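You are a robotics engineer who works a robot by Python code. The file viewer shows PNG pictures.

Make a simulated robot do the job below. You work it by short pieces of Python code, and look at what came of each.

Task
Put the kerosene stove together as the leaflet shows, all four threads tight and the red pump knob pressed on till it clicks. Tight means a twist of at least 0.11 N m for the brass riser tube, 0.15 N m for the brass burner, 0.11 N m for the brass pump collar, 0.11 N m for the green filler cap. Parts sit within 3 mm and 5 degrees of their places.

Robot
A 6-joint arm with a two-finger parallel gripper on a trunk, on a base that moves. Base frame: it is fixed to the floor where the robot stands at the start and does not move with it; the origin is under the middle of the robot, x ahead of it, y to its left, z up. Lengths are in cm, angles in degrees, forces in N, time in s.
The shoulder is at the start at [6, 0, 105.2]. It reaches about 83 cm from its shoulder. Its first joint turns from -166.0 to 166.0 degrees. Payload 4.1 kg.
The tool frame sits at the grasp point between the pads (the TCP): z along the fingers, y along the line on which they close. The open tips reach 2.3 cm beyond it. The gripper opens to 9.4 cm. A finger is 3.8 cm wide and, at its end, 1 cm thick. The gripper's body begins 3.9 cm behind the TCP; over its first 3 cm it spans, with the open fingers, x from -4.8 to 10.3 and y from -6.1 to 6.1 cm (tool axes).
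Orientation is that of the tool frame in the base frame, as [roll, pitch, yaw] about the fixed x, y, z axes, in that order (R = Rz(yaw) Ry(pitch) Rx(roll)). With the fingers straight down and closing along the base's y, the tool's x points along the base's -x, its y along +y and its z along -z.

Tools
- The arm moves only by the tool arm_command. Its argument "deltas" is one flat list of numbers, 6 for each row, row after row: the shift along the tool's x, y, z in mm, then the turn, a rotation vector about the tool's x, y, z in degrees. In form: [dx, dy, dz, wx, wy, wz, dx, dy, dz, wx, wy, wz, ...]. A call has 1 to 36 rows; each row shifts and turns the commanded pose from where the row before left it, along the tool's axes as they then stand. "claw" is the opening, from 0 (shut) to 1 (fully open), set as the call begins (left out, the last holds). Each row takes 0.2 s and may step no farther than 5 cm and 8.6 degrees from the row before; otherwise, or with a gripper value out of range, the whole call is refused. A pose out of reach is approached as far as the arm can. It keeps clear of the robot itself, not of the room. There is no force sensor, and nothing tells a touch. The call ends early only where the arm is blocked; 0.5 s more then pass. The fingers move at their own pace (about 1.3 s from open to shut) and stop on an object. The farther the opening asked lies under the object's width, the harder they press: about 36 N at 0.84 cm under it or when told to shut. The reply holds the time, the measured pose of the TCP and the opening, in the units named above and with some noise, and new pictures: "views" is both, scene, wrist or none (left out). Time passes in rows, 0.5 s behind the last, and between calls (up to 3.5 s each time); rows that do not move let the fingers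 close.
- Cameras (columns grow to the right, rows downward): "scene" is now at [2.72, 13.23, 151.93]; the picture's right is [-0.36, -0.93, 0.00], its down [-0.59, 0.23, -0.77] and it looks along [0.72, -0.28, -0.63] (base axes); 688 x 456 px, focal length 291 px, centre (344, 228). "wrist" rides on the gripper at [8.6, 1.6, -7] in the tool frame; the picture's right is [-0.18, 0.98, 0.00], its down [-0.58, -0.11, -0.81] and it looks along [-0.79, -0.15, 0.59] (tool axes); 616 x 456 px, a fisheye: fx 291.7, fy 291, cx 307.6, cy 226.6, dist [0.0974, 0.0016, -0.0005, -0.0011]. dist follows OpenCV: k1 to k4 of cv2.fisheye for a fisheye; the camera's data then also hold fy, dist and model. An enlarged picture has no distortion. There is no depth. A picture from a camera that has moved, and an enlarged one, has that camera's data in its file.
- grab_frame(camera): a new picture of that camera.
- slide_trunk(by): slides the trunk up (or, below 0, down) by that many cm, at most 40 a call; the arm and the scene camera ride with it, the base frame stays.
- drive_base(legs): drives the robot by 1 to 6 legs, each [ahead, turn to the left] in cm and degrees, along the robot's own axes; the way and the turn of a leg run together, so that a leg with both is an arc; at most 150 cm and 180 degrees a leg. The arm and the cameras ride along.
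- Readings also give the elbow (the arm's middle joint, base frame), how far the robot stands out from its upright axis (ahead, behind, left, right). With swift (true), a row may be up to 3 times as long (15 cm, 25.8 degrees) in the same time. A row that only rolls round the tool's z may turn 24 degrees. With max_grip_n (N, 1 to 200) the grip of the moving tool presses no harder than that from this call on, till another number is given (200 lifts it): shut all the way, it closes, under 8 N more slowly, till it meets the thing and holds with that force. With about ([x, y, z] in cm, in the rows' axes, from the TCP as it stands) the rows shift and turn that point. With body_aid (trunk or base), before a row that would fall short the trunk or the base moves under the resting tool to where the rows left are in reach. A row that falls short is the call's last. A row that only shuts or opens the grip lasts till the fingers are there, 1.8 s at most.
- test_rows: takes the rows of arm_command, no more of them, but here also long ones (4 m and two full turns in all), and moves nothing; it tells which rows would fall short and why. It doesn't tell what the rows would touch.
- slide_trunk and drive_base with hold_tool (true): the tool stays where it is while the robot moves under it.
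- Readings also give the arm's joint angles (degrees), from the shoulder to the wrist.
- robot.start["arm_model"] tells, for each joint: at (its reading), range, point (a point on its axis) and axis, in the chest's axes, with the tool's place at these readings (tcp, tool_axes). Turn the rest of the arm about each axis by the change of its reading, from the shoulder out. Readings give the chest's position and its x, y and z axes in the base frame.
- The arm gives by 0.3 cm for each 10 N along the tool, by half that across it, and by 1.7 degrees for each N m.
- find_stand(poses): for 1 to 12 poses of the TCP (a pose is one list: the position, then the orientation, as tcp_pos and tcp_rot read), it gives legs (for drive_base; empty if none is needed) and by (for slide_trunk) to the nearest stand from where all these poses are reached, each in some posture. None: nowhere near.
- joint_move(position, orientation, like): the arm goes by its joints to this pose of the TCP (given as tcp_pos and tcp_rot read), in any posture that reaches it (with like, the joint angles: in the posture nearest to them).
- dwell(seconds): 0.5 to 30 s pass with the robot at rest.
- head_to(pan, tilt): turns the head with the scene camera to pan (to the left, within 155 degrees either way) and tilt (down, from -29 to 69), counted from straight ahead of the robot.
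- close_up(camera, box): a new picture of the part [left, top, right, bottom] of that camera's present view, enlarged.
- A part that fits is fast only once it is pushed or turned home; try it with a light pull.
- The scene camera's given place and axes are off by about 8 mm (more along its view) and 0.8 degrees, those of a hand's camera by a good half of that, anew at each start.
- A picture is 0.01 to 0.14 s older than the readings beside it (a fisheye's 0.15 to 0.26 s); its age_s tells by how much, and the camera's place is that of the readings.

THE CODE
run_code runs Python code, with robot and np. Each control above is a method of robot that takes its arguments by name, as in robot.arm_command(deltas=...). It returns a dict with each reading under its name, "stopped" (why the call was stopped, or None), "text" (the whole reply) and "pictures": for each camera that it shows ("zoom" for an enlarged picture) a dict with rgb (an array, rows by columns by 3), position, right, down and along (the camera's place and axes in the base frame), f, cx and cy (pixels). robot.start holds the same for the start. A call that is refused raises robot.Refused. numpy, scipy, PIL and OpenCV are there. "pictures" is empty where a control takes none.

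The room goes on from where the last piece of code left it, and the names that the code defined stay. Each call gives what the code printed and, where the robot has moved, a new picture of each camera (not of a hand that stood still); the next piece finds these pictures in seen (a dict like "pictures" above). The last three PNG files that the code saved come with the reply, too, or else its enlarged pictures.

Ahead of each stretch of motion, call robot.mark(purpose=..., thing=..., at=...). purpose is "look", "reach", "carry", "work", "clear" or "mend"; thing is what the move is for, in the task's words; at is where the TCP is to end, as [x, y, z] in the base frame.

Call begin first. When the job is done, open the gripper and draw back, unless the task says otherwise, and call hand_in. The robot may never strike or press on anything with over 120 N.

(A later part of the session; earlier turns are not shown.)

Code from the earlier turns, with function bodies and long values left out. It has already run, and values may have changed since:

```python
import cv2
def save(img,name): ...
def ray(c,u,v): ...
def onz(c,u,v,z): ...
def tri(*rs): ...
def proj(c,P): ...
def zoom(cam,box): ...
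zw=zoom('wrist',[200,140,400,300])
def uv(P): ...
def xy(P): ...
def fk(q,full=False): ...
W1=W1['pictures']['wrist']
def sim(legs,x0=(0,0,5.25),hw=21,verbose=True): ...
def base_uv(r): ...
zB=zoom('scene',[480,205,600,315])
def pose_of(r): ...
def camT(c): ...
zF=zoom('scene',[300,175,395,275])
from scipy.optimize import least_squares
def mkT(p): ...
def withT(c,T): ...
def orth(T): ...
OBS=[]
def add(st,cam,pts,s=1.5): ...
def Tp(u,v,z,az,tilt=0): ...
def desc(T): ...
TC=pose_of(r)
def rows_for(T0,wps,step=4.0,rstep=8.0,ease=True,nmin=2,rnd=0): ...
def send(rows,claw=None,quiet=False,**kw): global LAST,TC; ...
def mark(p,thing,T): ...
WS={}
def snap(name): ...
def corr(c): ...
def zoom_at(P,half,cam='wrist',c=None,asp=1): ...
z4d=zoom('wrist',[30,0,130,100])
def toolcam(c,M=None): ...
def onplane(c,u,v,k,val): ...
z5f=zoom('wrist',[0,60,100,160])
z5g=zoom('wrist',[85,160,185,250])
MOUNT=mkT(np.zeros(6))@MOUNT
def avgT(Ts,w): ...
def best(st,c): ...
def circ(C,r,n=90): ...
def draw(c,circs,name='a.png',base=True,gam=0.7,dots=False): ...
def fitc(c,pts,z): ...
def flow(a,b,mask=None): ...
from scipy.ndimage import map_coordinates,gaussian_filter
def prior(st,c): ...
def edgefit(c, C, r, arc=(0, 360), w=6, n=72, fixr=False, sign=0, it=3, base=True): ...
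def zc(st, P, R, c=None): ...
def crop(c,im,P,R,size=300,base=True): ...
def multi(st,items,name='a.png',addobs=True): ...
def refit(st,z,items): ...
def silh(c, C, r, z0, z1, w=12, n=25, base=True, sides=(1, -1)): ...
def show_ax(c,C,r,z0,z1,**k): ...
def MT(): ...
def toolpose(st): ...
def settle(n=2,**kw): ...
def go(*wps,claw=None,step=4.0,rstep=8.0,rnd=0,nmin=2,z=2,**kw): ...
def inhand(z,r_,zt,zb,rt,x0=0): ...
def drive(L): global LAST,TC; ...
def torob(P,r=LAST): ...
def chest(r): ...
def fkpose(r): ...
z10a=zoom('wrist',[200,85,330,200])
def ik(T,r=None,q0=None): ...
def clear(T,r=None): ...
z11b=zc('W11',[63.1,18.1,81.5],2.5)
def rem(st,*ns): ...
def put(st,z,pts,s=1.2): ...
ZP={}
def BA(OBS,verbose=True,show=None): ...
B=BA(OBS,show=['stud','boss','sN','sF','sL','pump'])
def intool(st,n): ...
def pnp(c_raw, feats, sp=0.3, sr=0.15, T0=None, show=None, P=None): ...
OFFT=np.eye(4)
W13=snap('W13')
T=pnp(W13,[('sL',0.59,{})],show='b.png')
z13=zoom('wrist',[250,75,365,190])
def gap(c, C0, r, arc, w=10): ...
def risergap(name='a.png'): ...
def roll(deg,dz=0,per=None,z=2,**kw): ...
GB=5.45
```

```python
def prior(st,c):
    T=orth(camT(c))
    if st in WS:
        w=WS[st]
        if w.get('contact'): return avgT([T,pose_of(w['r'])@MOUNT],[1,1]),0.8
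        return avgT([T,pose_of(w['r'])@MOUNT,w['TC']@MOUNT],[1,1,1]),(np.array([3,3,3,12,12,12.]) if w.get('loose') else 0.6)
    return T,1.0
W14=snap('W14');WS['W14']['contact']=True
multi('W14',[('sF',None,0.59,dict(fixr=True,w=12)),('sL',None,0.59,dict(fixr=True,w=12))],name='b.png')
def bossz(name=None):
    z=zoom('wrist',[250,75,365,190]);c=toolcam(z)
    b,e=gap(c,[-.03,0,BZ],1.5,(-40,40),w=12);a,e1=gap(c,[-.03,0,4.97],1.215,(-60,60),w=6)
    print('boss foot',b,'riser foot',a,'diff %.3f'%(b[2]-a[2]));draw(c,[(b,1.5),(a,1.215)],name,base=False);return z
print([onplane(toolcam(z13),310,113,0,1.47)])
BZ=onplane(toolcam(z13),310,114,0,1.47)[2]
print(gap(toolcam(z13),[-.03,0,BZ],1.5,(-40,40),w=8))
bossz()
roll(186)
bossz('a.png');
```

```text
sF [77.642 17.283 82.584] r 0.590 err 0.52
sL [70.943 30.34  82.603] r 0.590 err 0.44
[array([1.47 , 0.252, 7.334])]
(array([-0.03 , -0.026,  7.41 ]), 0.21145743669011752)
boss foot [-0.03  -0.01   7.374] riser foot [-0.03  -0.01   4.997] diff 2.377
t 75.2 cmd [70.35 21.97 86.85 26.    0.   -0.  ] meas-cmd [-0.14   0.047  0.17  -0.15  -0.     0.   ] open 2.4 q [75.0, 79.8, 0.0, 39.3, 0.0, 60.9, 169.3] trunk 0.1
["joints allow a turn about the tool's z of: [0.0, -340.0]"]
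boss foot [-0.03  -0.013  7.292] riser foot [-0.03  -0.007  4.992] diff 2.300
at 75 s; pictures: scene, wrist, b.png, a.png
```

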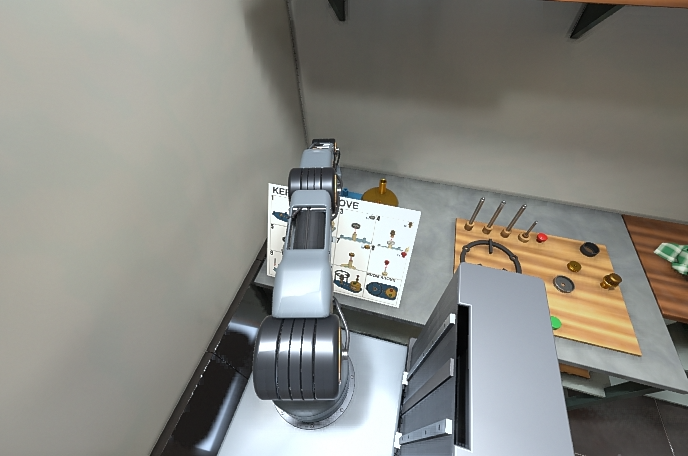

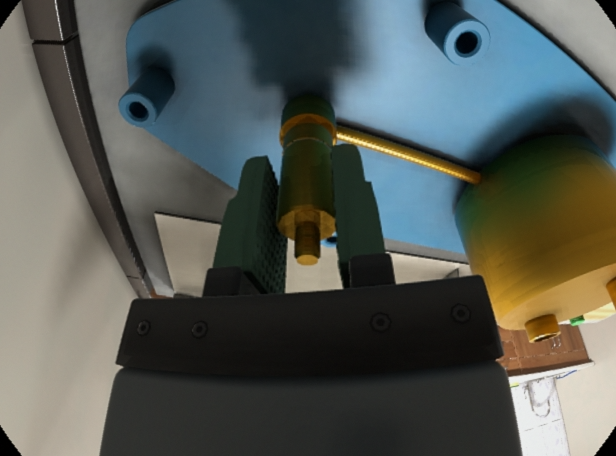

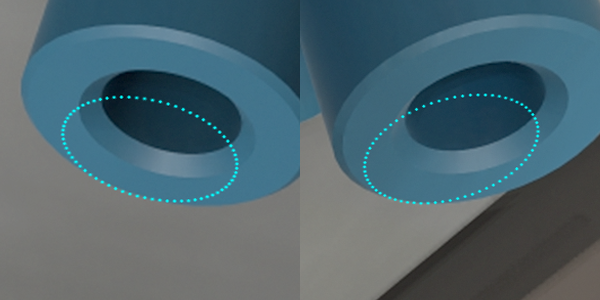

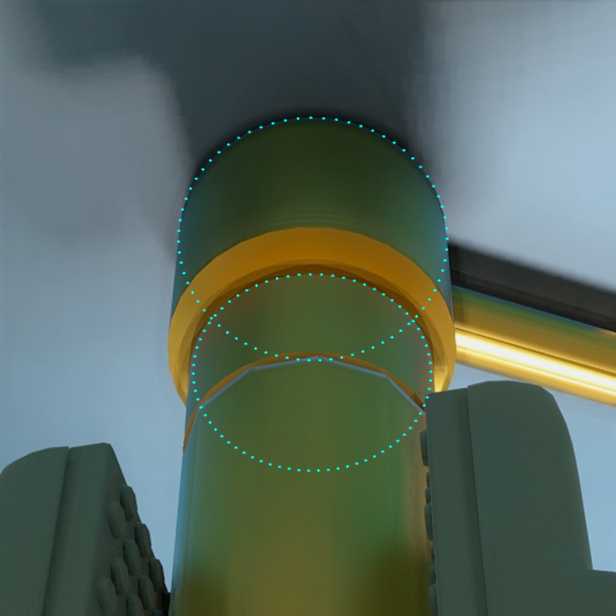

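```python
rem('W14','sF','sL')
def tfit(c,C,rings,S=0.4,base=True,axes=((1,0,0),(0,1,0))):
    C=np.array(xy(C) if base else C,float);img=np.sqrt(c['rgb'].astype(float)+8);ax=np.array(axes,float)
    a0=np.arctan2(*(c['position']-C)[1::-1]);E=[];T=[]
    for r,dz,arc in rings:
        for x,y in ([arc] if np.ndim(arc)==1 else arc):
            a=a0+np.radians(np.linspace(x,y,max(5,int((y-x)/6))));E.append(np.c_[r*np.cos(a),r*np.sin(a),0*a+dz]);T.append(np.c_[-np.sin(a),np.cos(a),0*a])
    E=np.vstack(E);T=np.vstack(T);sc=np.linalg.norm(proj(c,C+.01*ax[0])-proj(c,C),axis=1)[0]*100;sc=max(sc,np.linalg.norm(proj(c,C+.01*ax[1])-proj(c,C),axis=1)[0]*100)
    for half,st,sig in ((S,2/sc,2.0),(3/sc,.25/sc,1.0)):
        gx=np.stack([gaussian_filter(img[...,k],sig,order=(0,1)) for k in range(3)],-1);gy=np.stack([gaussian_filter(img[...,k],sig,order=(1,0)) for k in range(3)],-1)
        g=np.arange(-half,half+1e-9,st);D=np.array(np.meshgrid(g,g)).reshape(2,-1).T@ax
        t=proj(c,C+E+.01*T)-proj(c,C+E);n=np.c_[t[:,1],-t[:,0]];n/=np.linalg.norm(n,axis=1)[:,None]
        Q=proj(c,(C+D[:,None]+E[None]).reshape(-1,3)).reshape(len(D),-1,2);s=0
        for k in range(3):
            s=s+(map_coordinates(gx[...,k],[Q[...,1],Q[...,0]],order=1)*n[:,0]+map_coordinates(gy[...,k],[Q[...,1],Q[...,0]],order=1)*n[:,1])**2
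        score=(s**.25).mean(1);C=C+D[score.argmax()]
    return (uv(C) if base else C),score.max(),proj(c,C)[0]
def drawr(c,C,rings,base=True): return draw(c,[(np.array(C)+[0,0,dz],r) for r,dz,_ in rings],None,base=base)
b=best('W11',z11b);N_=uv(B['P']['sN'])
print(edgefit(b,N_,0.97,w=6)[:3],edgefit(b,N_-[0,0,.15],0.45,w=6)[:3],edgefit(b,N_,0.6,w=4)[:3])
SOCK=[(.595,0,(0,360)),(.45,-.15,(90,270)),(.98,0,(-90,90))]
def look(st,items,name='a.png',addobs=True,s=1.0):
    tiles=[];out={}
    for it in items:
        n,rings=it[:2];P=np.array(it[2],float) if len(it)>2 else uv(B['P'][n]);R_=max(r for r,_,_ in rings)
        z=zc(st,P,max(R_*1.5,1.3)+.3);b=best(st,z);C,sc,px=tfit(b,P,rings);print(n,C,'moved',(C-P)[:2],'score %.2f'%sc)
        tiles.append(crop(b,drawr(b,C,rings),C,R_*1.4));out[n]=C
        if addobs: put(st,z,{n:px},s)
    while len(tiles)%4 and len(tiles)>4: tiles.append(tiles[0]*0)
    if name: save(np.vstack([np.hstack(tiles[i:i+4]) for i in range(0,len(tiles),4)]),name)
    return out
W15=snap('W15');WS['W15']['contact']=True
look('W15',[('sF',SOCK),('sL',SOCK)],'b.png')
def grip(claw,n=1,**kw): return send(np.zeros((n,6)),claw=claw,**kw)
def rollrows(deg,per=22):
    n=int(np.ceil(abs(deg)/per))+1;w=np.ones(n);w[0]=w[-1]=.5;w/=w.sum();rows=np.zeros((n,6));rows[:,5]=w*deg;return rows
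def restroke(back,fwd,op,press=0.12,f=14):
    send(np.vstack([np.zeros((1,6)),rollrows(-back)]),claw=op/9.4,quiet=True)
    return send(np.vstack([np.zeros((1,6)),[[0,0,press*10,0,0,0]],rollrows(fwd,18),np.zeros((2,6))]),claw=0,max_grip_n=f)
grip(3.6/9.4);bossz()
```

```text
(array([62.93 , 17.989, 82.468]), np.float64(0.9397899691267708), 0.27161690402861804) (array([62.919, 18.   , 82.318]), np.float64(0.4773927078896328), 0.16077045968586462) (array([62.935, 17.989, 82.468]), np.float64(0.5968730675827147), 0.008085916144690262)
sF [77.434 17.425 82.584] moved [-0.136  0.083] score 0.66
sL [70.839 30.394 82.603] moved [-0.035  0.061] score 0.57
t 76.2 cmd [70.35 21.97 86.85 26.    0.   -0.  ] meas-cmd [-0.045  0.106 -0.08  -0.05  -0.     0.   ] open 3.61 q [75.0, 79.9, 0.0, 39.4, -0.1, 60.8, 169.1] trunk 0.1
["joints allow a turn about the tool's z of: [0.0, -340.0]"]
boss foot [-0.03  -0.028  7.269] riser foot [-0.03  -0.02   4.942] diff 2.327
at 76 s; pictures: scene, wrist, b.png
```

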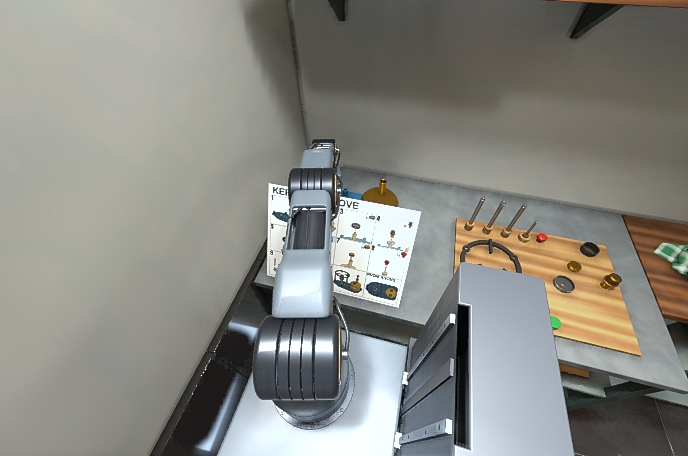

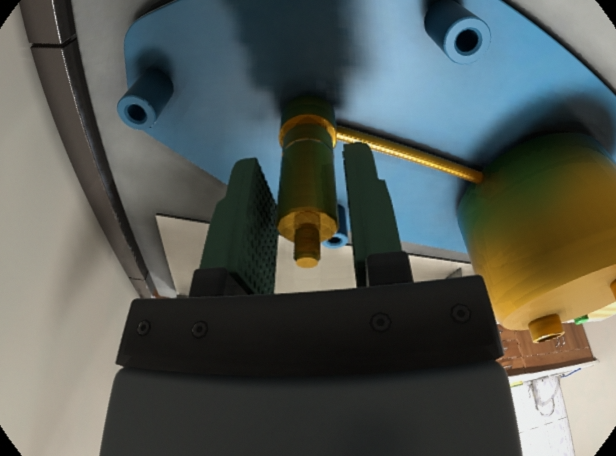

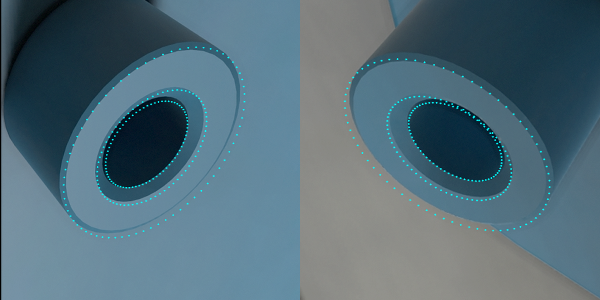

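```python
rem('W15','sF','sL')
SOCK=[(.595,0,(0,360)),(.475,-.12,(100,260)),(.93,0,(0,360))]
W16=snap('W16');WS['W16']['contact']=False
look('W16',[('sF',SOCK),('sL',SOCK)],'b.png')
z16=zoom('wrist',[505,270,615,360])
restroke(338,338,3.6)
bossz('a.png');
```

```text
sF [77.629 17.607 82.584] moved [0.058 0.265] score 0.80
sL [70.884 30.357 82.603] moved [0.009 0.023] score 0.69
["joints allow a turn about the tool's z of: [340.0, 0.0]"]
t 86.7 cmd [70.35 21.97 86.73 26.    0.   -0.  ] meas-cmd [-0.144 -0.014 -0.18   0.05  -0.134  0.046] open 2.43 q [75.0, 80.0, 0.0, 39.5, 0.0, 60.6, 169.0] trunk 0.1
["joints allow a turn about the tool's z of: [0.0, -340.0]"]
boss foot [-0.03  -0.034  7.209] riser foot [-0.03  -0.032  4.996] diff 2.213
at 87 s; pictures: scene, wrist, b.png, a.png
```

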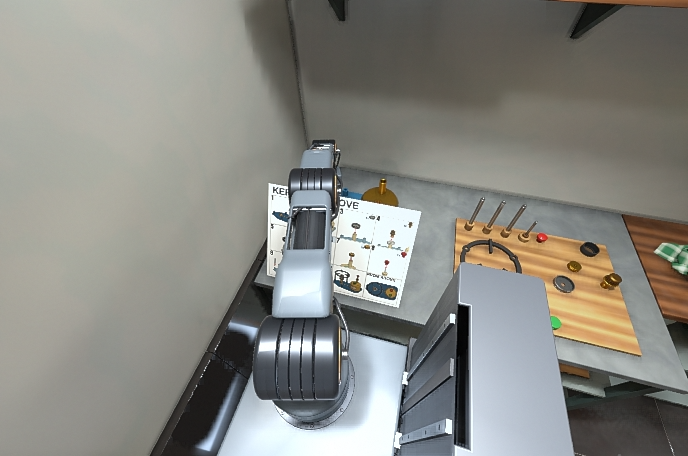

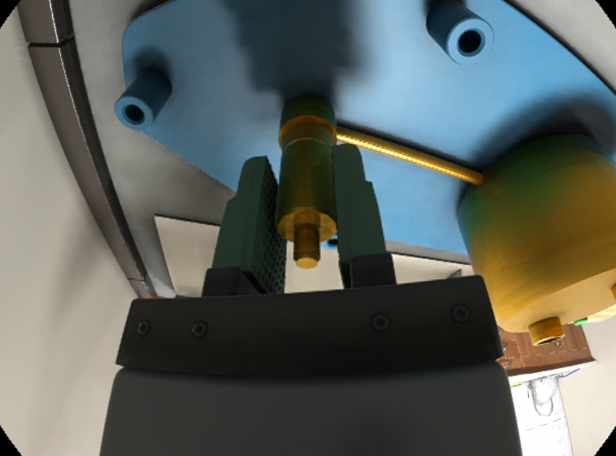

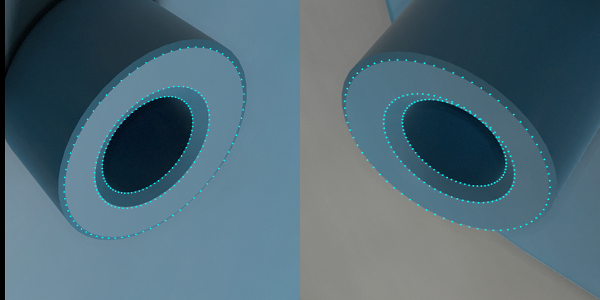

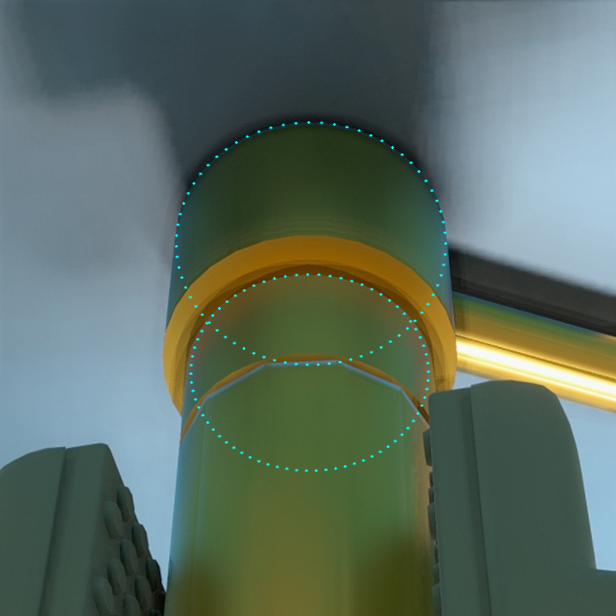

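```python
def zr(): return zoom('wrist',[260,95,355,190])
send(np.vstack([np.zeros((1,6)),rollrows(-338)]),claw=3.6/9.4,quiet=True)
send(np.vstack([np.zeros((1,6)),[[0,0,1.2,0,0,0]],np.zeros((1,6))]),claw=0,max_grip_n=14)
za=zr();roll(240,per=18);zb_=zr()
save(np.hstack([za['rgb'],zb_['rgb']]),'a.png')
```

```text
["joints allow a turn about the tool's z of: [340.0, 0.0]"]
t 93.4 cmd [70.35 21.97 86.61  4.    0.   -0.  ] meas-cmd [-0.16  -0.066  0.07  -0.15   0.007 -0.1  ] open 2.46 q [75.0, 80.3, 0.0, 38.8, -0.1, 61.0, -168.8] trunk 0.1
["joints allow a turn about the tool's z of: [340.0, 0.0]"]
t 96.9 cmd [ 70.35  21.97  86.61 124.     0.    -0.  ] meas-cmd [-0.226 -0.001 -0.07  -0.15   0.056 -0.083] open 2.46 q [75.0, 80.2, 0.0, 39.1, 0.1, 60.6, 71.0] trunk 0.1
["joints allow a turn about the tool's z of: [100.0, -240.0]"]
at 97 s; pictures: scene, wrist, a.png
```

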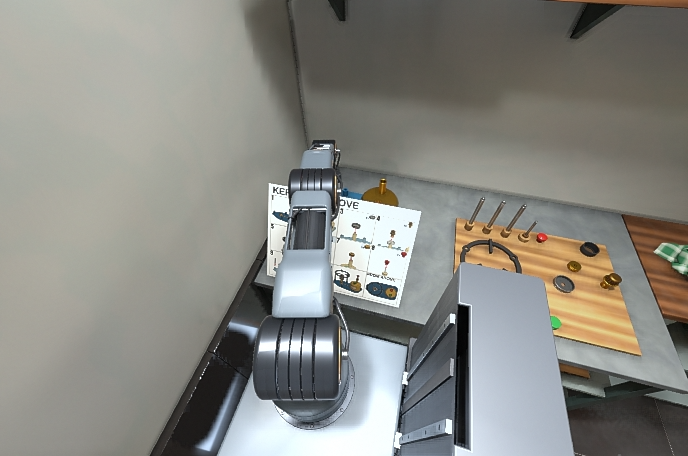

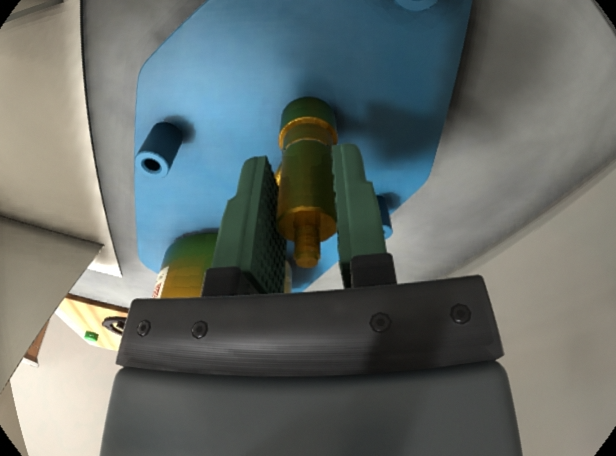

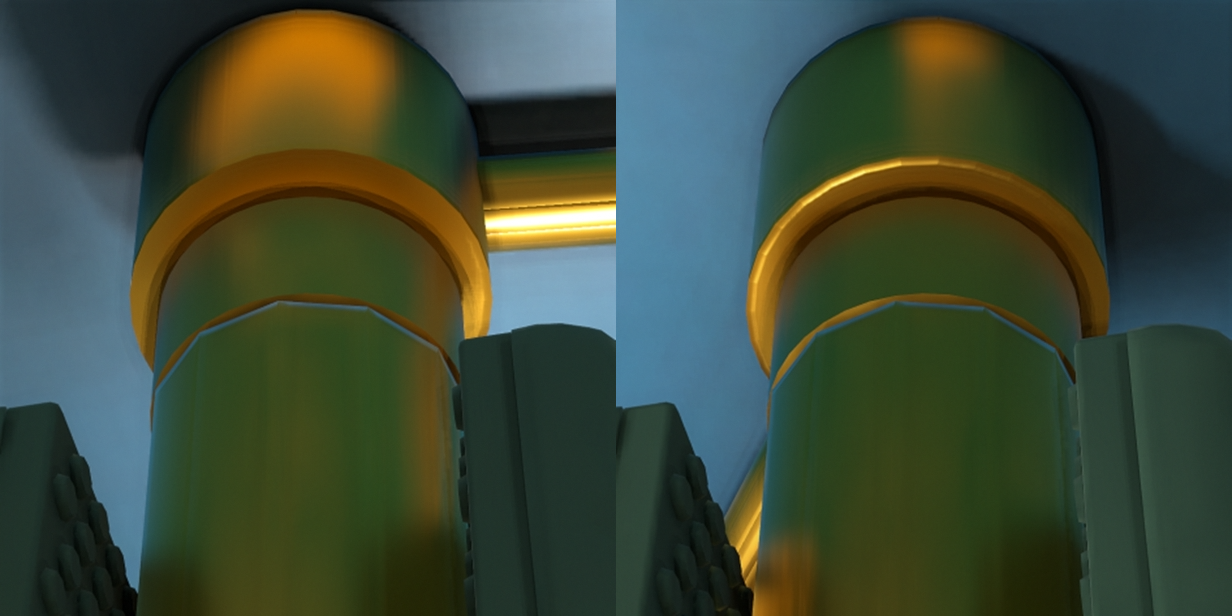

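```python
W17=snap('W17');WS['W17']['contact']=True
look('W17',[('sN',SOCK)],'b.png')
roll(98,per=14);zc_=zr()
save(np.hstack([zb_['rgb'],zc_['rgb']]),'a.png')
```

```text
sN [62.762 18.22  82.468] moved [-0.179  0.236] score 1.02
t 99.0 cmd [70.35 21.97 86.61 26.    0.   -0.  ] meas-cmd [-0.185 -0.008 -0.11  -0.25   0.09   0.043] open 2.46 q [75.0, 80.1, 0.0, 39.3, 0.0, 60.5, 169.3] trunk 0.1
["joints allow a turn about the tool's z of: [0.0, -340.0]"]
at 99 s; pictures: scene, wrist, b.png, a.png
```

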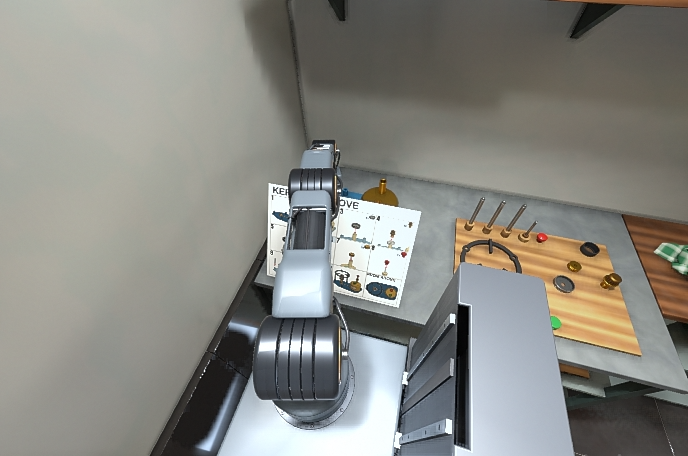

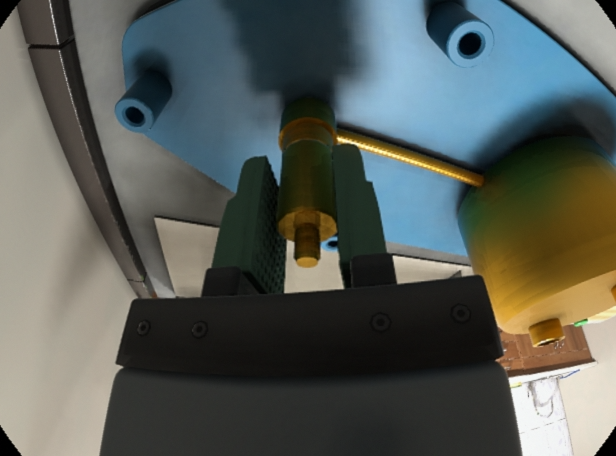

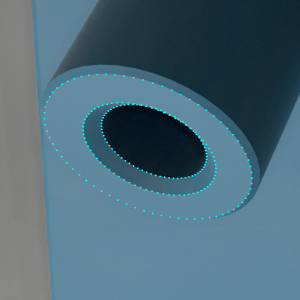

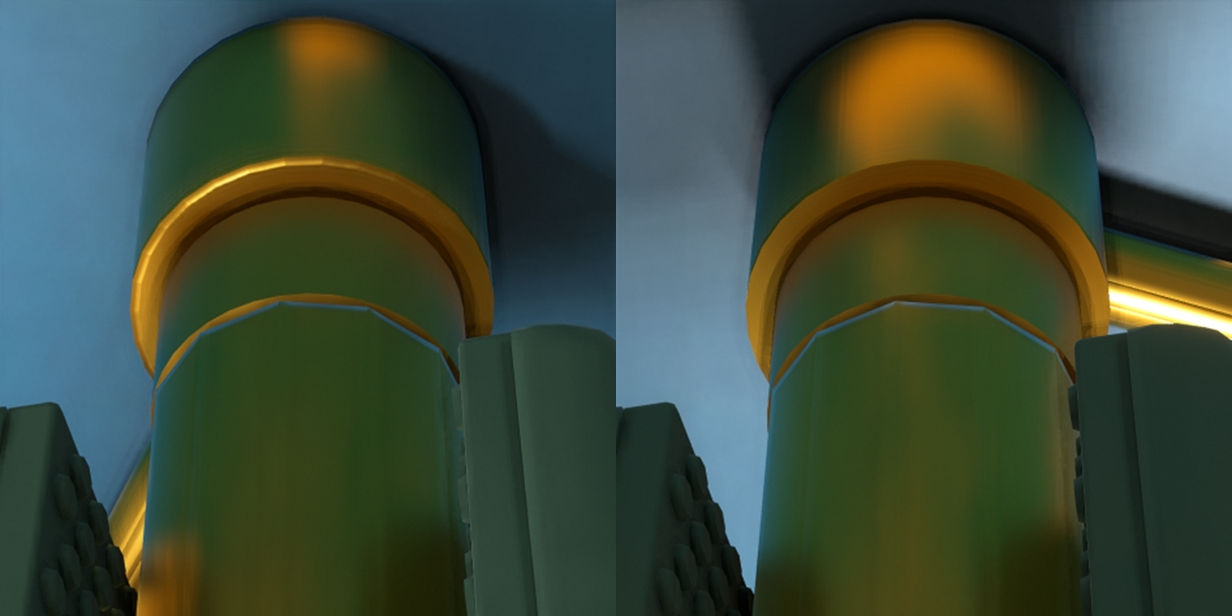

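```python
send(np.vstack([np.zeros((1,6)),rollrows(-220)]),claw=3.6/9.4,quiet=True)
send(np.vstack([np.zeros((1,6)),[[0,0,.3,0,0,0]],np.zeros((1,6))]),claw=0,max_grip_n=14)
za=zr();roll(70,per=12);zb_=zr()
save(np.hstack([za['rgb'],zb_['rgb']]),'a.png')
```

```text
["joints allow a turn about the tool's z of: [220.0, -120.0]"]
t 103.8 cmd [  70.35   21.97   86.58 -114.      0.     -0.  ] meas-cmd [-0.204 -0.019 -0.04  -0.15  -0.132 -0.05 ] open 2.45 q [75.0, 80.2, 0.0, 39.0, -0.1, 60.7, -50.7] trunk 0.1
["joints allow a turn about the tool's z of: [220.0, -120.0]"]
t 106.2 cmd [ 70.35  21.97  86.58 176.     0.    -0.  ] meas-cmd [-0.214 -0.02  -0.06   0.15  -0.007 -0.1  ] open 2.43 q [75.0, 80.2, 0.0, 39.0, 0.0, 60.8, 18.9] trunk 0.1
["joints allow a turn about the tool's z of: [150.0, -190.0]"]
at 106 s; pictures: scene, wrist, a.png
```

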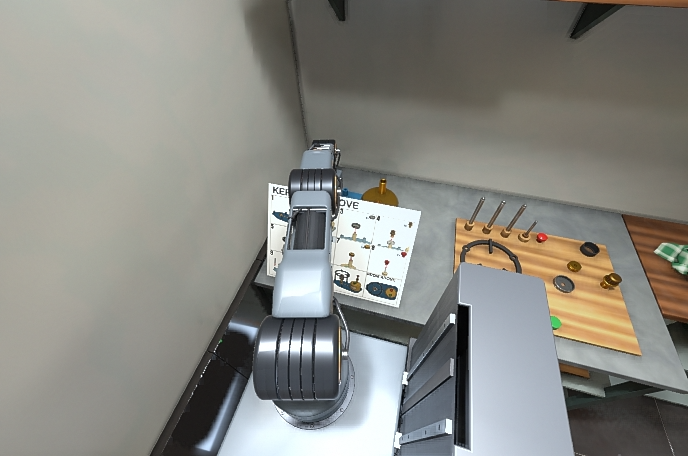

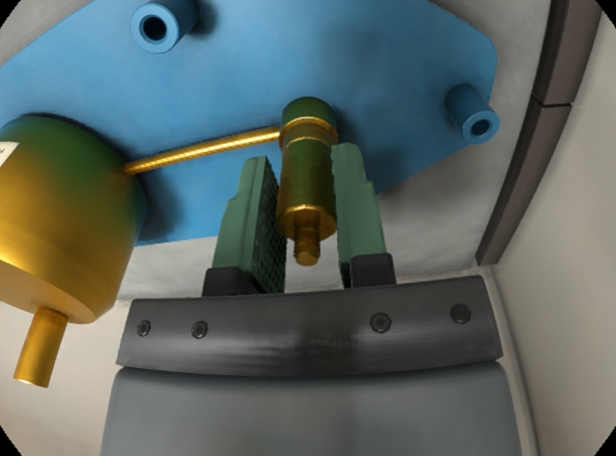

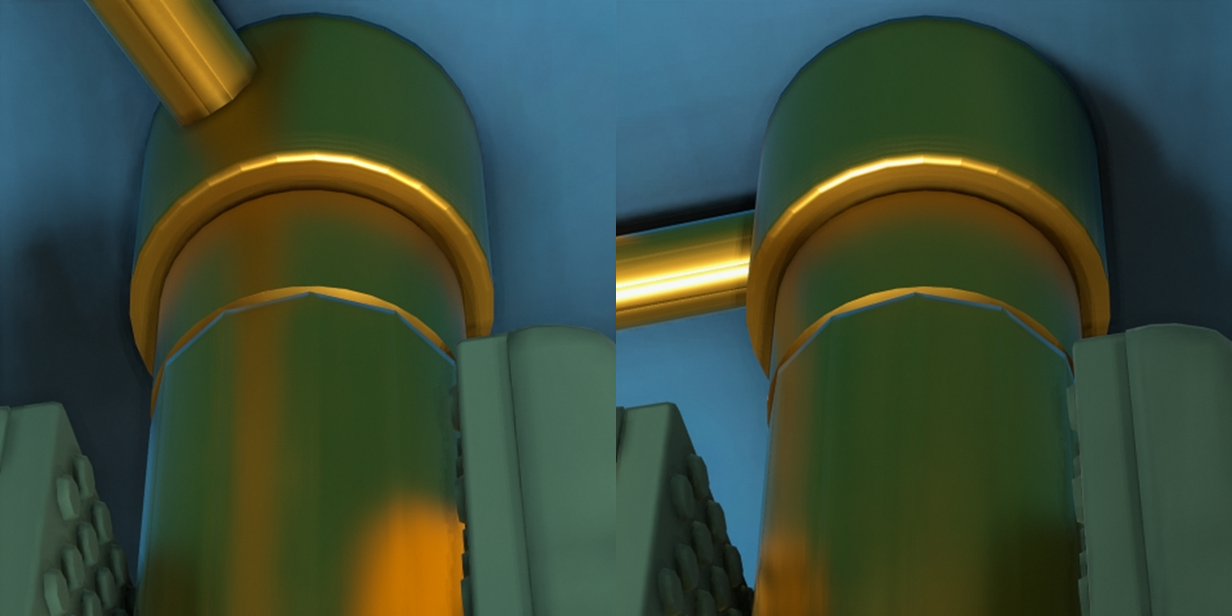

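```python
W18=snap('W18');WS['W18']['contact']=True
o=look('W18',[('sN',SOCK),('sL',SOCK)],None)
def yaw_from(st):
    # yaw of the tool against the stove, from the sockets, free of the readings
    oo=[o for o in OBS if o[0]==st];T0=WS[st]['TC']
    def f(x): return np.r_[x[:3]/.3,x[3:5]/.15,x[5]/3,np.concatenate([(proj(withT(o[1],T0@mkT(x)@MT()),B['P'][o[2]])[0]-[o[3],o[4]]) for o in oo])]
    o=least_squares(f,np.zeros(6));return o.x
print(yaw_from('W18'))
roll(15,per=5);zc_=zr()
W19=snap('W19');WS['W19']['contact']=True
o=look('W19',[('sN',SOCK),('sL',SOCK)],'b.png');print(yaw_from('W19'))
save(np.hstack([zb_['rgb'],zc_['rgb']]),'a.png')
```

```text
sN [62.599 18.065 82.468] moved [-0.342  0.081] score 1.08
sL [70.588 30.532 82.603] moved [-0.287  0.198] score 0.25
[-0.17  -0.123  0.104  0.005 -0.003 -0.119]
t 107.5 cmd [ 70.35  21.97  86.58 161.     0.    -0.  ] meas-cmd [ 0.08  -0.054 -0.03   0.15  -0.095  0.032] open 2.43 q [75.0, 80.2, 0.0, 39.0, 0.1, 60.8, 33.9] trunk 0.1
["joints allow a turn about the tool's z of: [130.0, -200.0]"]
sN [62.781 18.173 82.468] moved [-0.16   0.189] score 0.96
sL [70.469 30.412 82.603] moved [-0.406  0.078] score 0.55
[-0.25  -0.024 -0.173 -0.001 -0.002  0.428]
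at 108 s; pictures: scene, wrist, b.png, a.png
```

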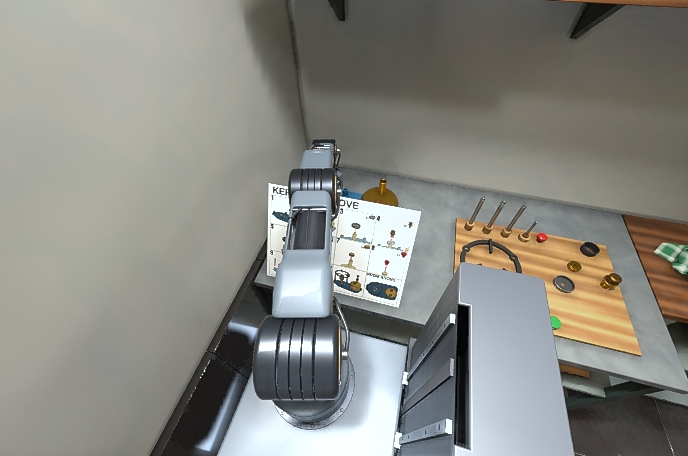

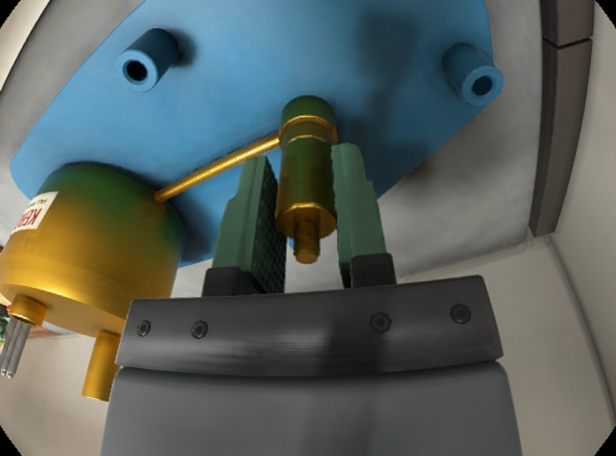

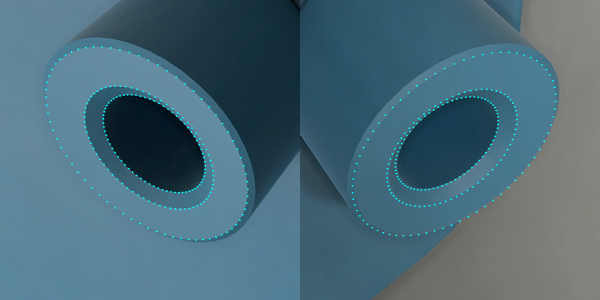

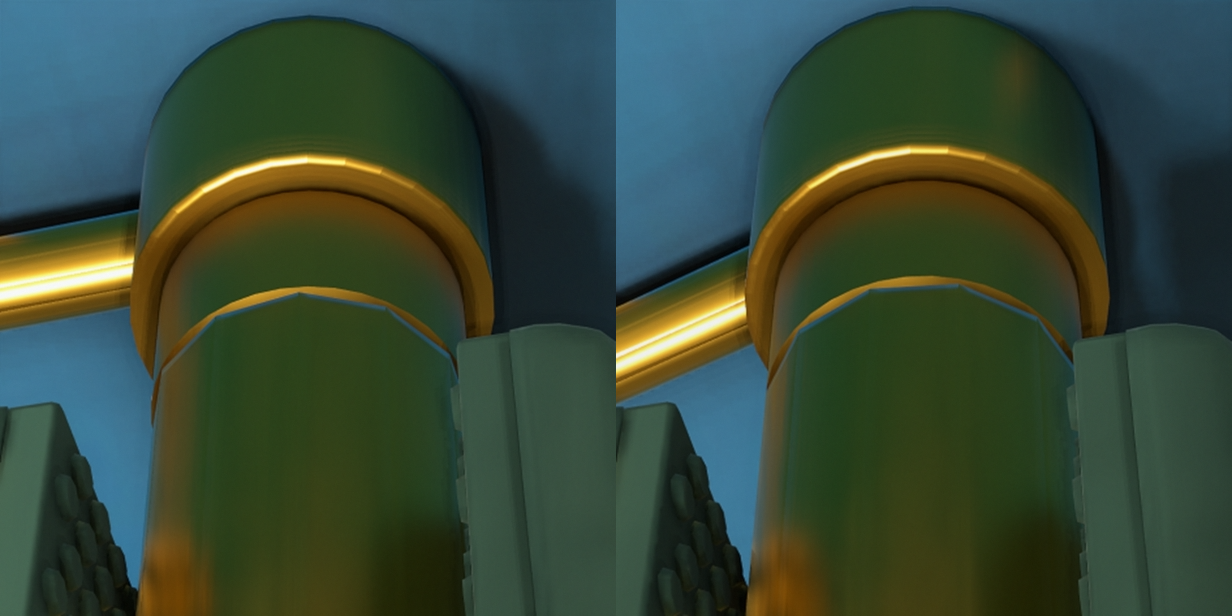

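```python
def relpose(a,b,mask,plane_z=None,Tt=None):
    # small rigid tool motion between two wrist pictures, from optical flow on the still scene
    ga,gb=[cv2.GaussianBlur(cv2.cvtColor(x['rgb'],cv2.COLOR_RGB2GRAY),(0,0),0.8) for x in (a,b)]
    gb=np.clip(gb.astype(float)*ga[mask>0].mean()/gb[mask>0].mean(),0,255).astype('uint8')
    p=cv2.goodFeaturesToTrack(ga,150,0.01,8,mask=mask);q,st,er=cv2.calcOpticalFlowPyrLK(ga,gb,p,None,winSize=(15,15),maxLevel=1)
    p=p[:,0];q=q[:,0];T0=TC if Tt is None else Tt;c=withT(a,T0@MT());X=[]
    for u_,v_ in p:
        o,d=ray(c,u_,v_);t=(plane_z-o[2])/d[2] if d[2]<-0.2 else 60;X.append(o+d*min(t,60))
    X=np.array(X);e=lambda x:(proj(withT(a,T0@mkT(x)@MT()),X)-proj(c,X)-(q-p))
    o=least_squares(lambda x:np.r_[e(x).ravel()/.1,x[:3]/.2,x[3:5]/.2],np.zeros(6),loss='cauchy');return o.x,len(p),np.median(np.abs(e(o.x)))
GM=np.full((456,616),255,'uint8');GM[135:,170:435]=0;GM[265:,100:520]=0;GM[85:,265:350]=0;GM[:25,:40]=0;GM[:25,-40:]=0;GM[400:]=0
roll(10,per=4,max_grip_n=24,z=1);zd=zr();Wa=robot.grab_frame(camera='wrist')['pictures']['wrist']
mark('clear','brass riser tube',TC)
grip(4.6/9.4,n=2);Wb=robot.grab_frame(camera='wrist')['pictures']['wrist'];ze=zr()
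print(relpose(Wa,Wb,GM,80.5))
save(np.hstack([zd['rgb'],ze['rgb']]),'a.png')
```

```text
t 108.6 cmd [ 70.35  21.97  86.58 151.     0.    -0.  ] meas-cmd [ 0.05  -0.056 -0.03   0.45  -0.176  0.096] open 2.38 q [75.1, 80.2, 0.0, 39.1, 0.1, 60.8, 43.5] trunk 0.1
["joints allow a turn about the tool's z of: [120.0, -210.0]"]
t 110.4 cmd [ 70.35  21.97  86.58 151.     0.    -0.  ] meas-cmd [-0.075 -0.118 -0.01   0.05  -0.088  0.048] open 4.63 q [75.1, 80.0, 0.0, 39.4, 0.1, 60.6, 44.0] trunk 0.1
["joints allow a turn about the tool's z of: [120.0, -210.0]"]
(array([ 0.025, -0.106, -0.076, -0.007, -0.015,  1.646]), 90, np.float64(0.29149115033206385))
at 110 s; pictures: scene, wrist, a.png
```

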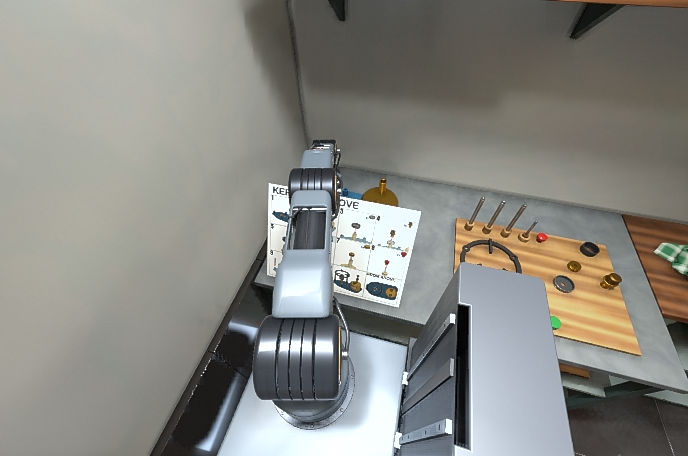

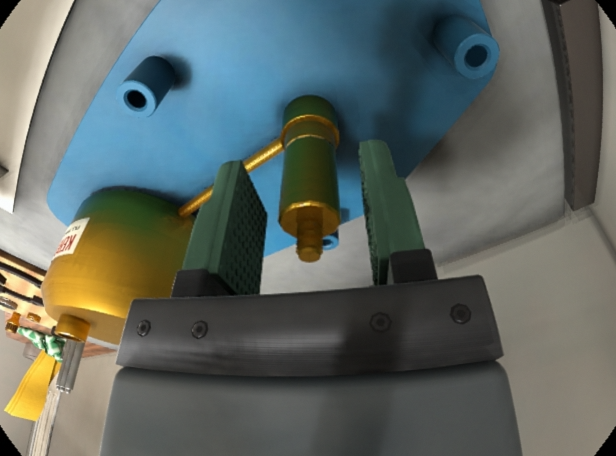

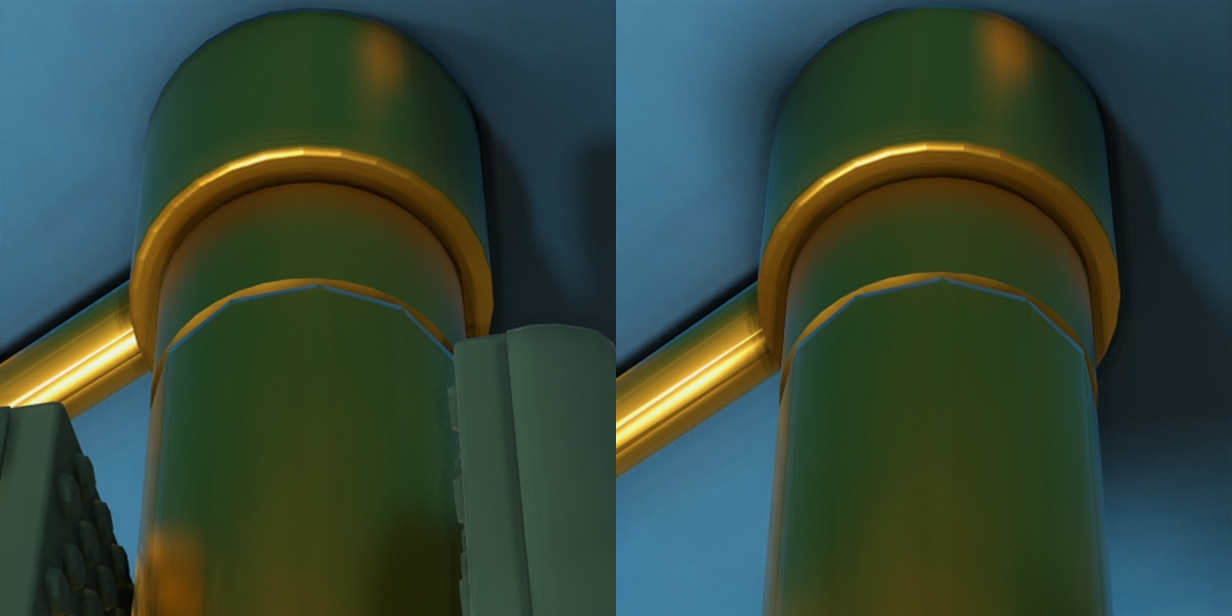

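```python
rem('W18','sL')
W20=snap('W20')
def tfit_(c,C,rings,S=0.6,**k): return _tf(c,C,rings,S,**k)
_tf=tfit;tfit=tfit_
o=look('W20',[('sN',SOCK),('sL',SOCK)],'b.png')
z20=zoom('wrist',[30,290,130,400]);z20b=zoom('wrist',[270,195,350,275])
save(np.hstack([z20['rgb'],z20b['rgb']]),'a.png')
B=BA(OBS,show=['stud','boss','sN','sF','sL','pump'])
print({k:B['N'][k] for k in ('W11','W12','W16')})
```

```text
sN [62.836 18.285 82.468] moved [-0.105  0.301] score 0.79
sL [70.433 30.441 82.603] moved [-0.442  0.108] score 0.44
dW [ 0.134 -0.287 -0.29  -0.18  -0.465 -0.115] [0.024 0.137 0.116 0.081 0.079 0.081] fing [1.849 0.069 2.073] mount [ 8.952  1.786 -6.919]
W17 [ 0.07   0.029  0.048 -0.008  0.02  -0.   ]
W18 [ 0.076  0.083  0.118 -0.023  0.019  0.002]
W19 [-0.005  0.02  -0.019 -0.     0.028 -0.05 ]
W20 [-0.024  0.097 -0.09  -0.005 -0.026  0.026]
boss [70.375 21.979 81.495] [0.033 0.032 0.184]
pump [72.742  2.912 94.073] [0.149 0.089 0.231]
sF [77.599 17.454 82.237] [0.043 0.038 0.183]
sL [70.698 30.492 82.297] [0.036 0.052 0.176]
sN [62.838 17.998 82.292] [0.043 0.035 0.176]
stud [70.372 21.985 82.585] [0.033 0.032 0.181]
{'W11': array([ 0.049, -0.092, -0.035,  0.029,  0.037, -0.041]), 'W12': array([-0.039, -0.017,  0.066, -0.012, -0.034,  0.026]), 'W16': array([-0.005, -0.055, -0.027,  0.012, -0.006,  0.009])}
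at 110 s; pictures: b.png, a.png
```

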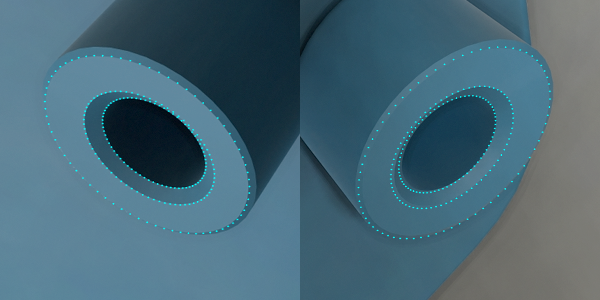

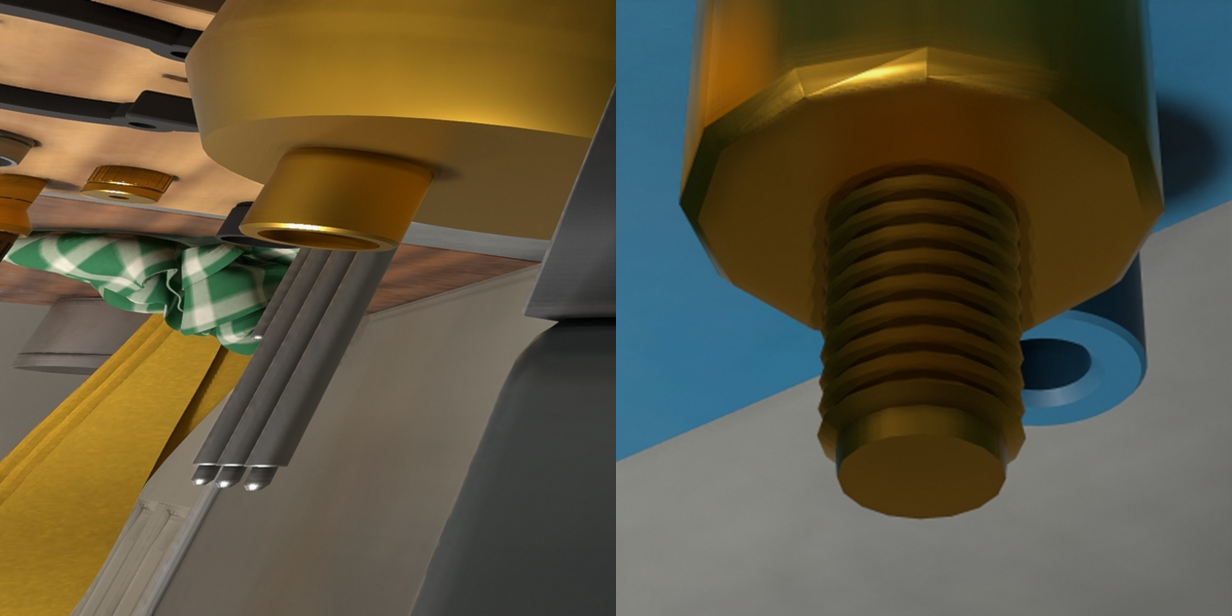

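```python
put('W20',z20,dict(fill=(318,237)),3);put('W20',z20,dict(l1=(254,489),l2=(224,486),l3=(200,484)),2.5);put('W20',z20b,dict(rtop=(306,476)),1.5)
ZP['rtop']=(88.25,.3)
put('W0',zw,dict(cap=(88,187)),2);put('S4',zF,dict(cap=(215,397),burner=(470,180),flame=(443,80)),2);put('S3',zB,dict(burner=(489,349),flame=(463,221)),2)
put('W5',z5f,dict(burner=(165,409)),4);put('W5',z5g,dict(flame=(297,367)),4);put('W4',z4d,dict(flame=(277,198)),4);put('W1',W1,dict(cap=(236,141)),1)
mark('reach','green filler cap',Tp(42.5,-50,83,-150))
go(Tp(70.35,21.97,92,151),Tp(69.5,14,100,160),Tp(68,2,102,175),rnd=1,claw=0.7)
W21=snap('W21')
B=BA(OBS,show=['cap','fill','pump','burner','flame','rtop','cup','collar'])
z21a=zc('W21',uv(B['P']['fill']),2.5);z21b=zc('W21',uv(B['P']['pump']),2.5)
```

```text
t 112.8 cmd [ 68.   2. 102. 175.   0.   0.] meas-cmd [-0.305 -0.259 -0.28  -0.15   0.118  0.19 ] open 6.59 q [93.9, 51.7, 0.0, 66.9, 0.2, 61.3, 1.1] trunk 0.1
["joints allow a turn about the tool's z of: [170.0, -170.0]"]
dW [ 0.117 -0.276 -0.277 -0.116 -0.421 -0.01 ] [0.021 0.137 0.115 0.075 0.069 0.068] fing [1.843 0.068 2.081] mount [ 8.938  1.766 -6.921]
W18 [ 0.08   0.069  0.109 -0.021  0.019  0.003]
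W19 [-0.017  0.    -0.011  0.002  0.011 -0.027]
W20 [-0.046  0.088 -0.079  0.031 -0.02   0.069]
burner [ 59.579 -67.845  84.519] [0.099 0.132 0.215]
cap [ 43.334 -50.872  80.552] [0.213 0.124 0.332]
collar [ 64.101 -60.171  80.674] [0.128 0.115 0.238]
cup [ 56.745 -55.914  79.636] [0.068 0.062 0.196]
fill [66.281  3.276 90.218] [0.052 0.066 0.178]
flame [ 71.765 -66.016  81.367] [0.181 0.142 0.257]
pump [72.75   2.907 94.058] [0.144 0.083 0.228]
rtop [70.448 21.905 88.25 ] [0.423 0.423 0.3  ]
  res S3 flame [3.915 0.917]
  res W4 flame [2.624 4.068]
at 113 s; pictures: scene, wrist, 220_zoom.png, 221_zoom.png
```

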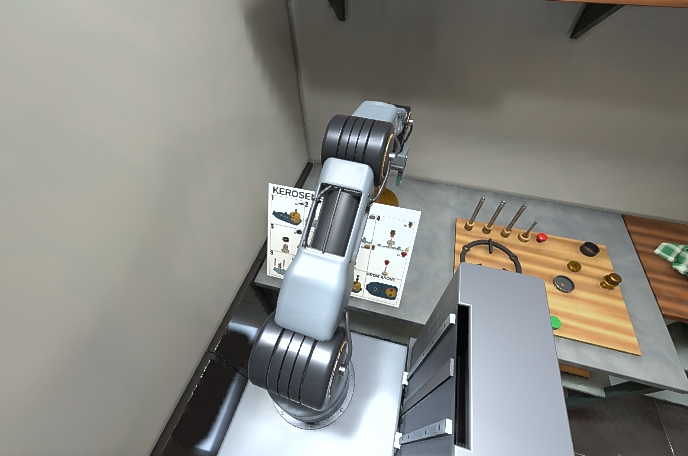

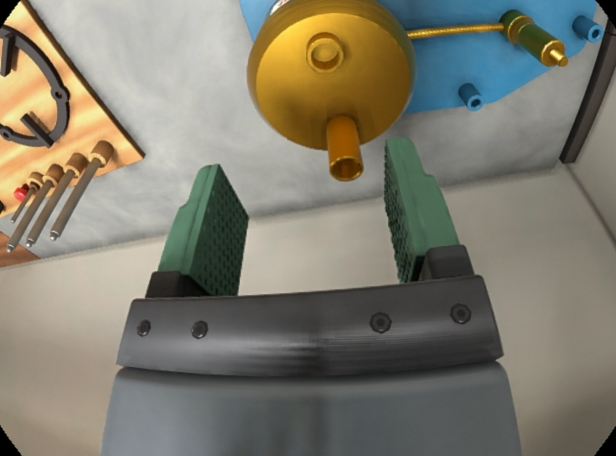

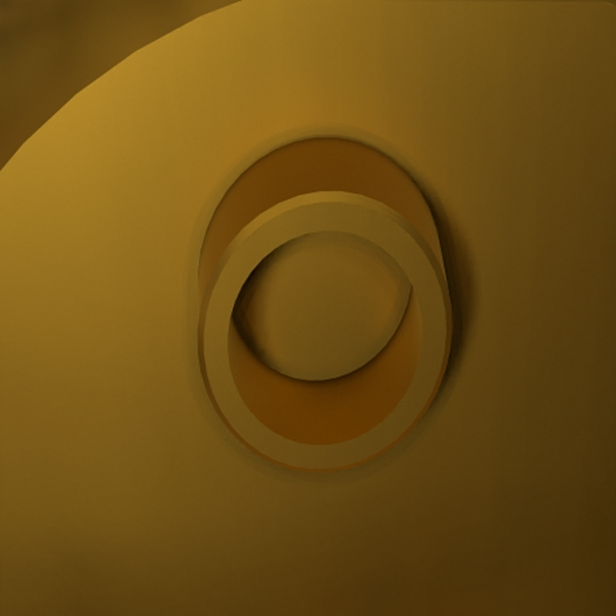

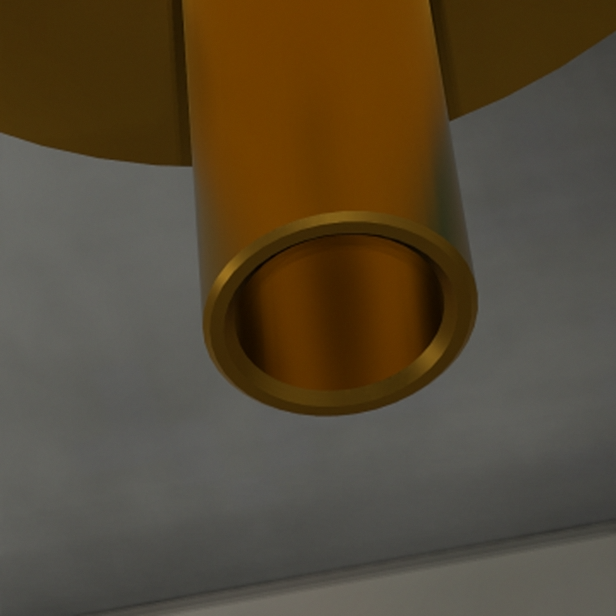

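```python
put('W21',z21a,dict(fill=(325,337)),2);put('W21',z21b,dict(pump=(341,316)),2)
o=look('W21',[('sF',SOCK),('sL',SOCK),('rtop',[(.39,0,(0,360)),(1.215,-1.55,(-80,80))])],'b.png')
put('W21',W21,dict(bFL=(144.5,156.5),l1=(54,237),l2=(29,245),l3=(11,250.5),hL=(58,96)),0.8)
ZP.pop('rtop');B=BA(OBS,show=['fill','pump','rtop'])
for st,z in (('W21',z21a),('W10',z10a)):
    b=best(st,z);F=uv(B['P']['fill']);print(st,edgefit(b,F,0.93,w=7)[:3],edgefit(b,F-[0,0,.06],1.22,w=6,arc=(100,260))[:3])
b=best('W21',z21a);print('neck foot',[edgefit(b,[F[0],F[1],z],1.22,w=15,arc=(-60,60),fixr=True)[0] for z in (88.4,88.7)])
for st,z in (('W21',z21b),('W10',z10a)):
    b=best(st,z);Pp=uv(B['P']['pump']);print(st,edgefit(b,Pp-[0,0,.06],1.13,w=7,arc=(90,270))[:3],edgefit(b,Pp-[0,0,.08],0.86,w=6)[:3])
save(np.hstack([draw(best('W21',z21a),[(F,.93),(F-[0,0,.06],1.22),([F[0],F[1],88.7],1.22)],None),draw(best('W21',z21b),[(Pp-[0,0,.06],1.13),(Pp-[0,0,.08],.86)],None)]),'a.png')
```

```text
sF [77.664 17.56  82.235] moved [0.07  0.113] score 0.80
sL [70.717 30.594 82.276] moved [0.009 0.111] score 0.96
rtop [70.452 22.155 88.25 ] moved [0.005 0.25 ] score 0.87
dW [ 0.113 -0.287 -0.247 -0.073 -0.41  -0.033] [0.019 0.137 0.109 0.069 0.062 0.058] fing [1.841 0.063 2.104] mount [ 8.922  1.759 -6.894]
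W18 [ 0.088  0.064  0.11  -0.02   0.02   0.004]
W19 [-0.008 -0.008 -0.013  0.004  0.028 -0.051]
W20 [-0.042  0.082 -0.08   0.052  0.013  0.046]
W21 [-0.104 -0.032 -0.015 -0.012 -0.038  0.04 ]
fill [66.33   3.359 90.175] [0.037 0.04  0.176]
pump [73.001  3.114 93.773] [0.075 0.042 0.187]
rtop [70.366 21.984 88.278] [0.03  0.031 0.173]
  res S3 flame [3.451 0.906]
  res W4 flame [2.376 3.957]
W21 (array([66.378,  3.352, 90.175]), np.float64(0.9077890159774612), 0.13464568667618604) (array([66.324,  3.364, 90.115]), np.float64(1.2066215316955984), 0.4031203409490979)
W10 (array([66.361,  3.392, 90.175]), np.float64(0.9038321694202391), 0.04236596673000305) (array([66.369,  3.403, 90.115]), np.float64(1.1827632868750815), 0.06418911929401133)
neck foot [array([66.422,  3.352, 88.4  ]), array([66.44 ,  3.351, 88.7  ])]
W21 (array([73.055,  3.05 , 93.713]), np.float64(1.0987217094533273), 0.13703494868250382) (array([73.059,  3.097, 93.693]), np.float64(0.9084761617196715), 0.15171170423785624)
W10 (array([73.027,  3.127, 93.713]), np.float64(1.180600472773511), 0.008734766237483782) (array([73.005,  3.11 , 93.693]), np.float64(0.9029840970784024), 0.10729236925919655)
at 113 s; pictures: b.png, a.png
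```

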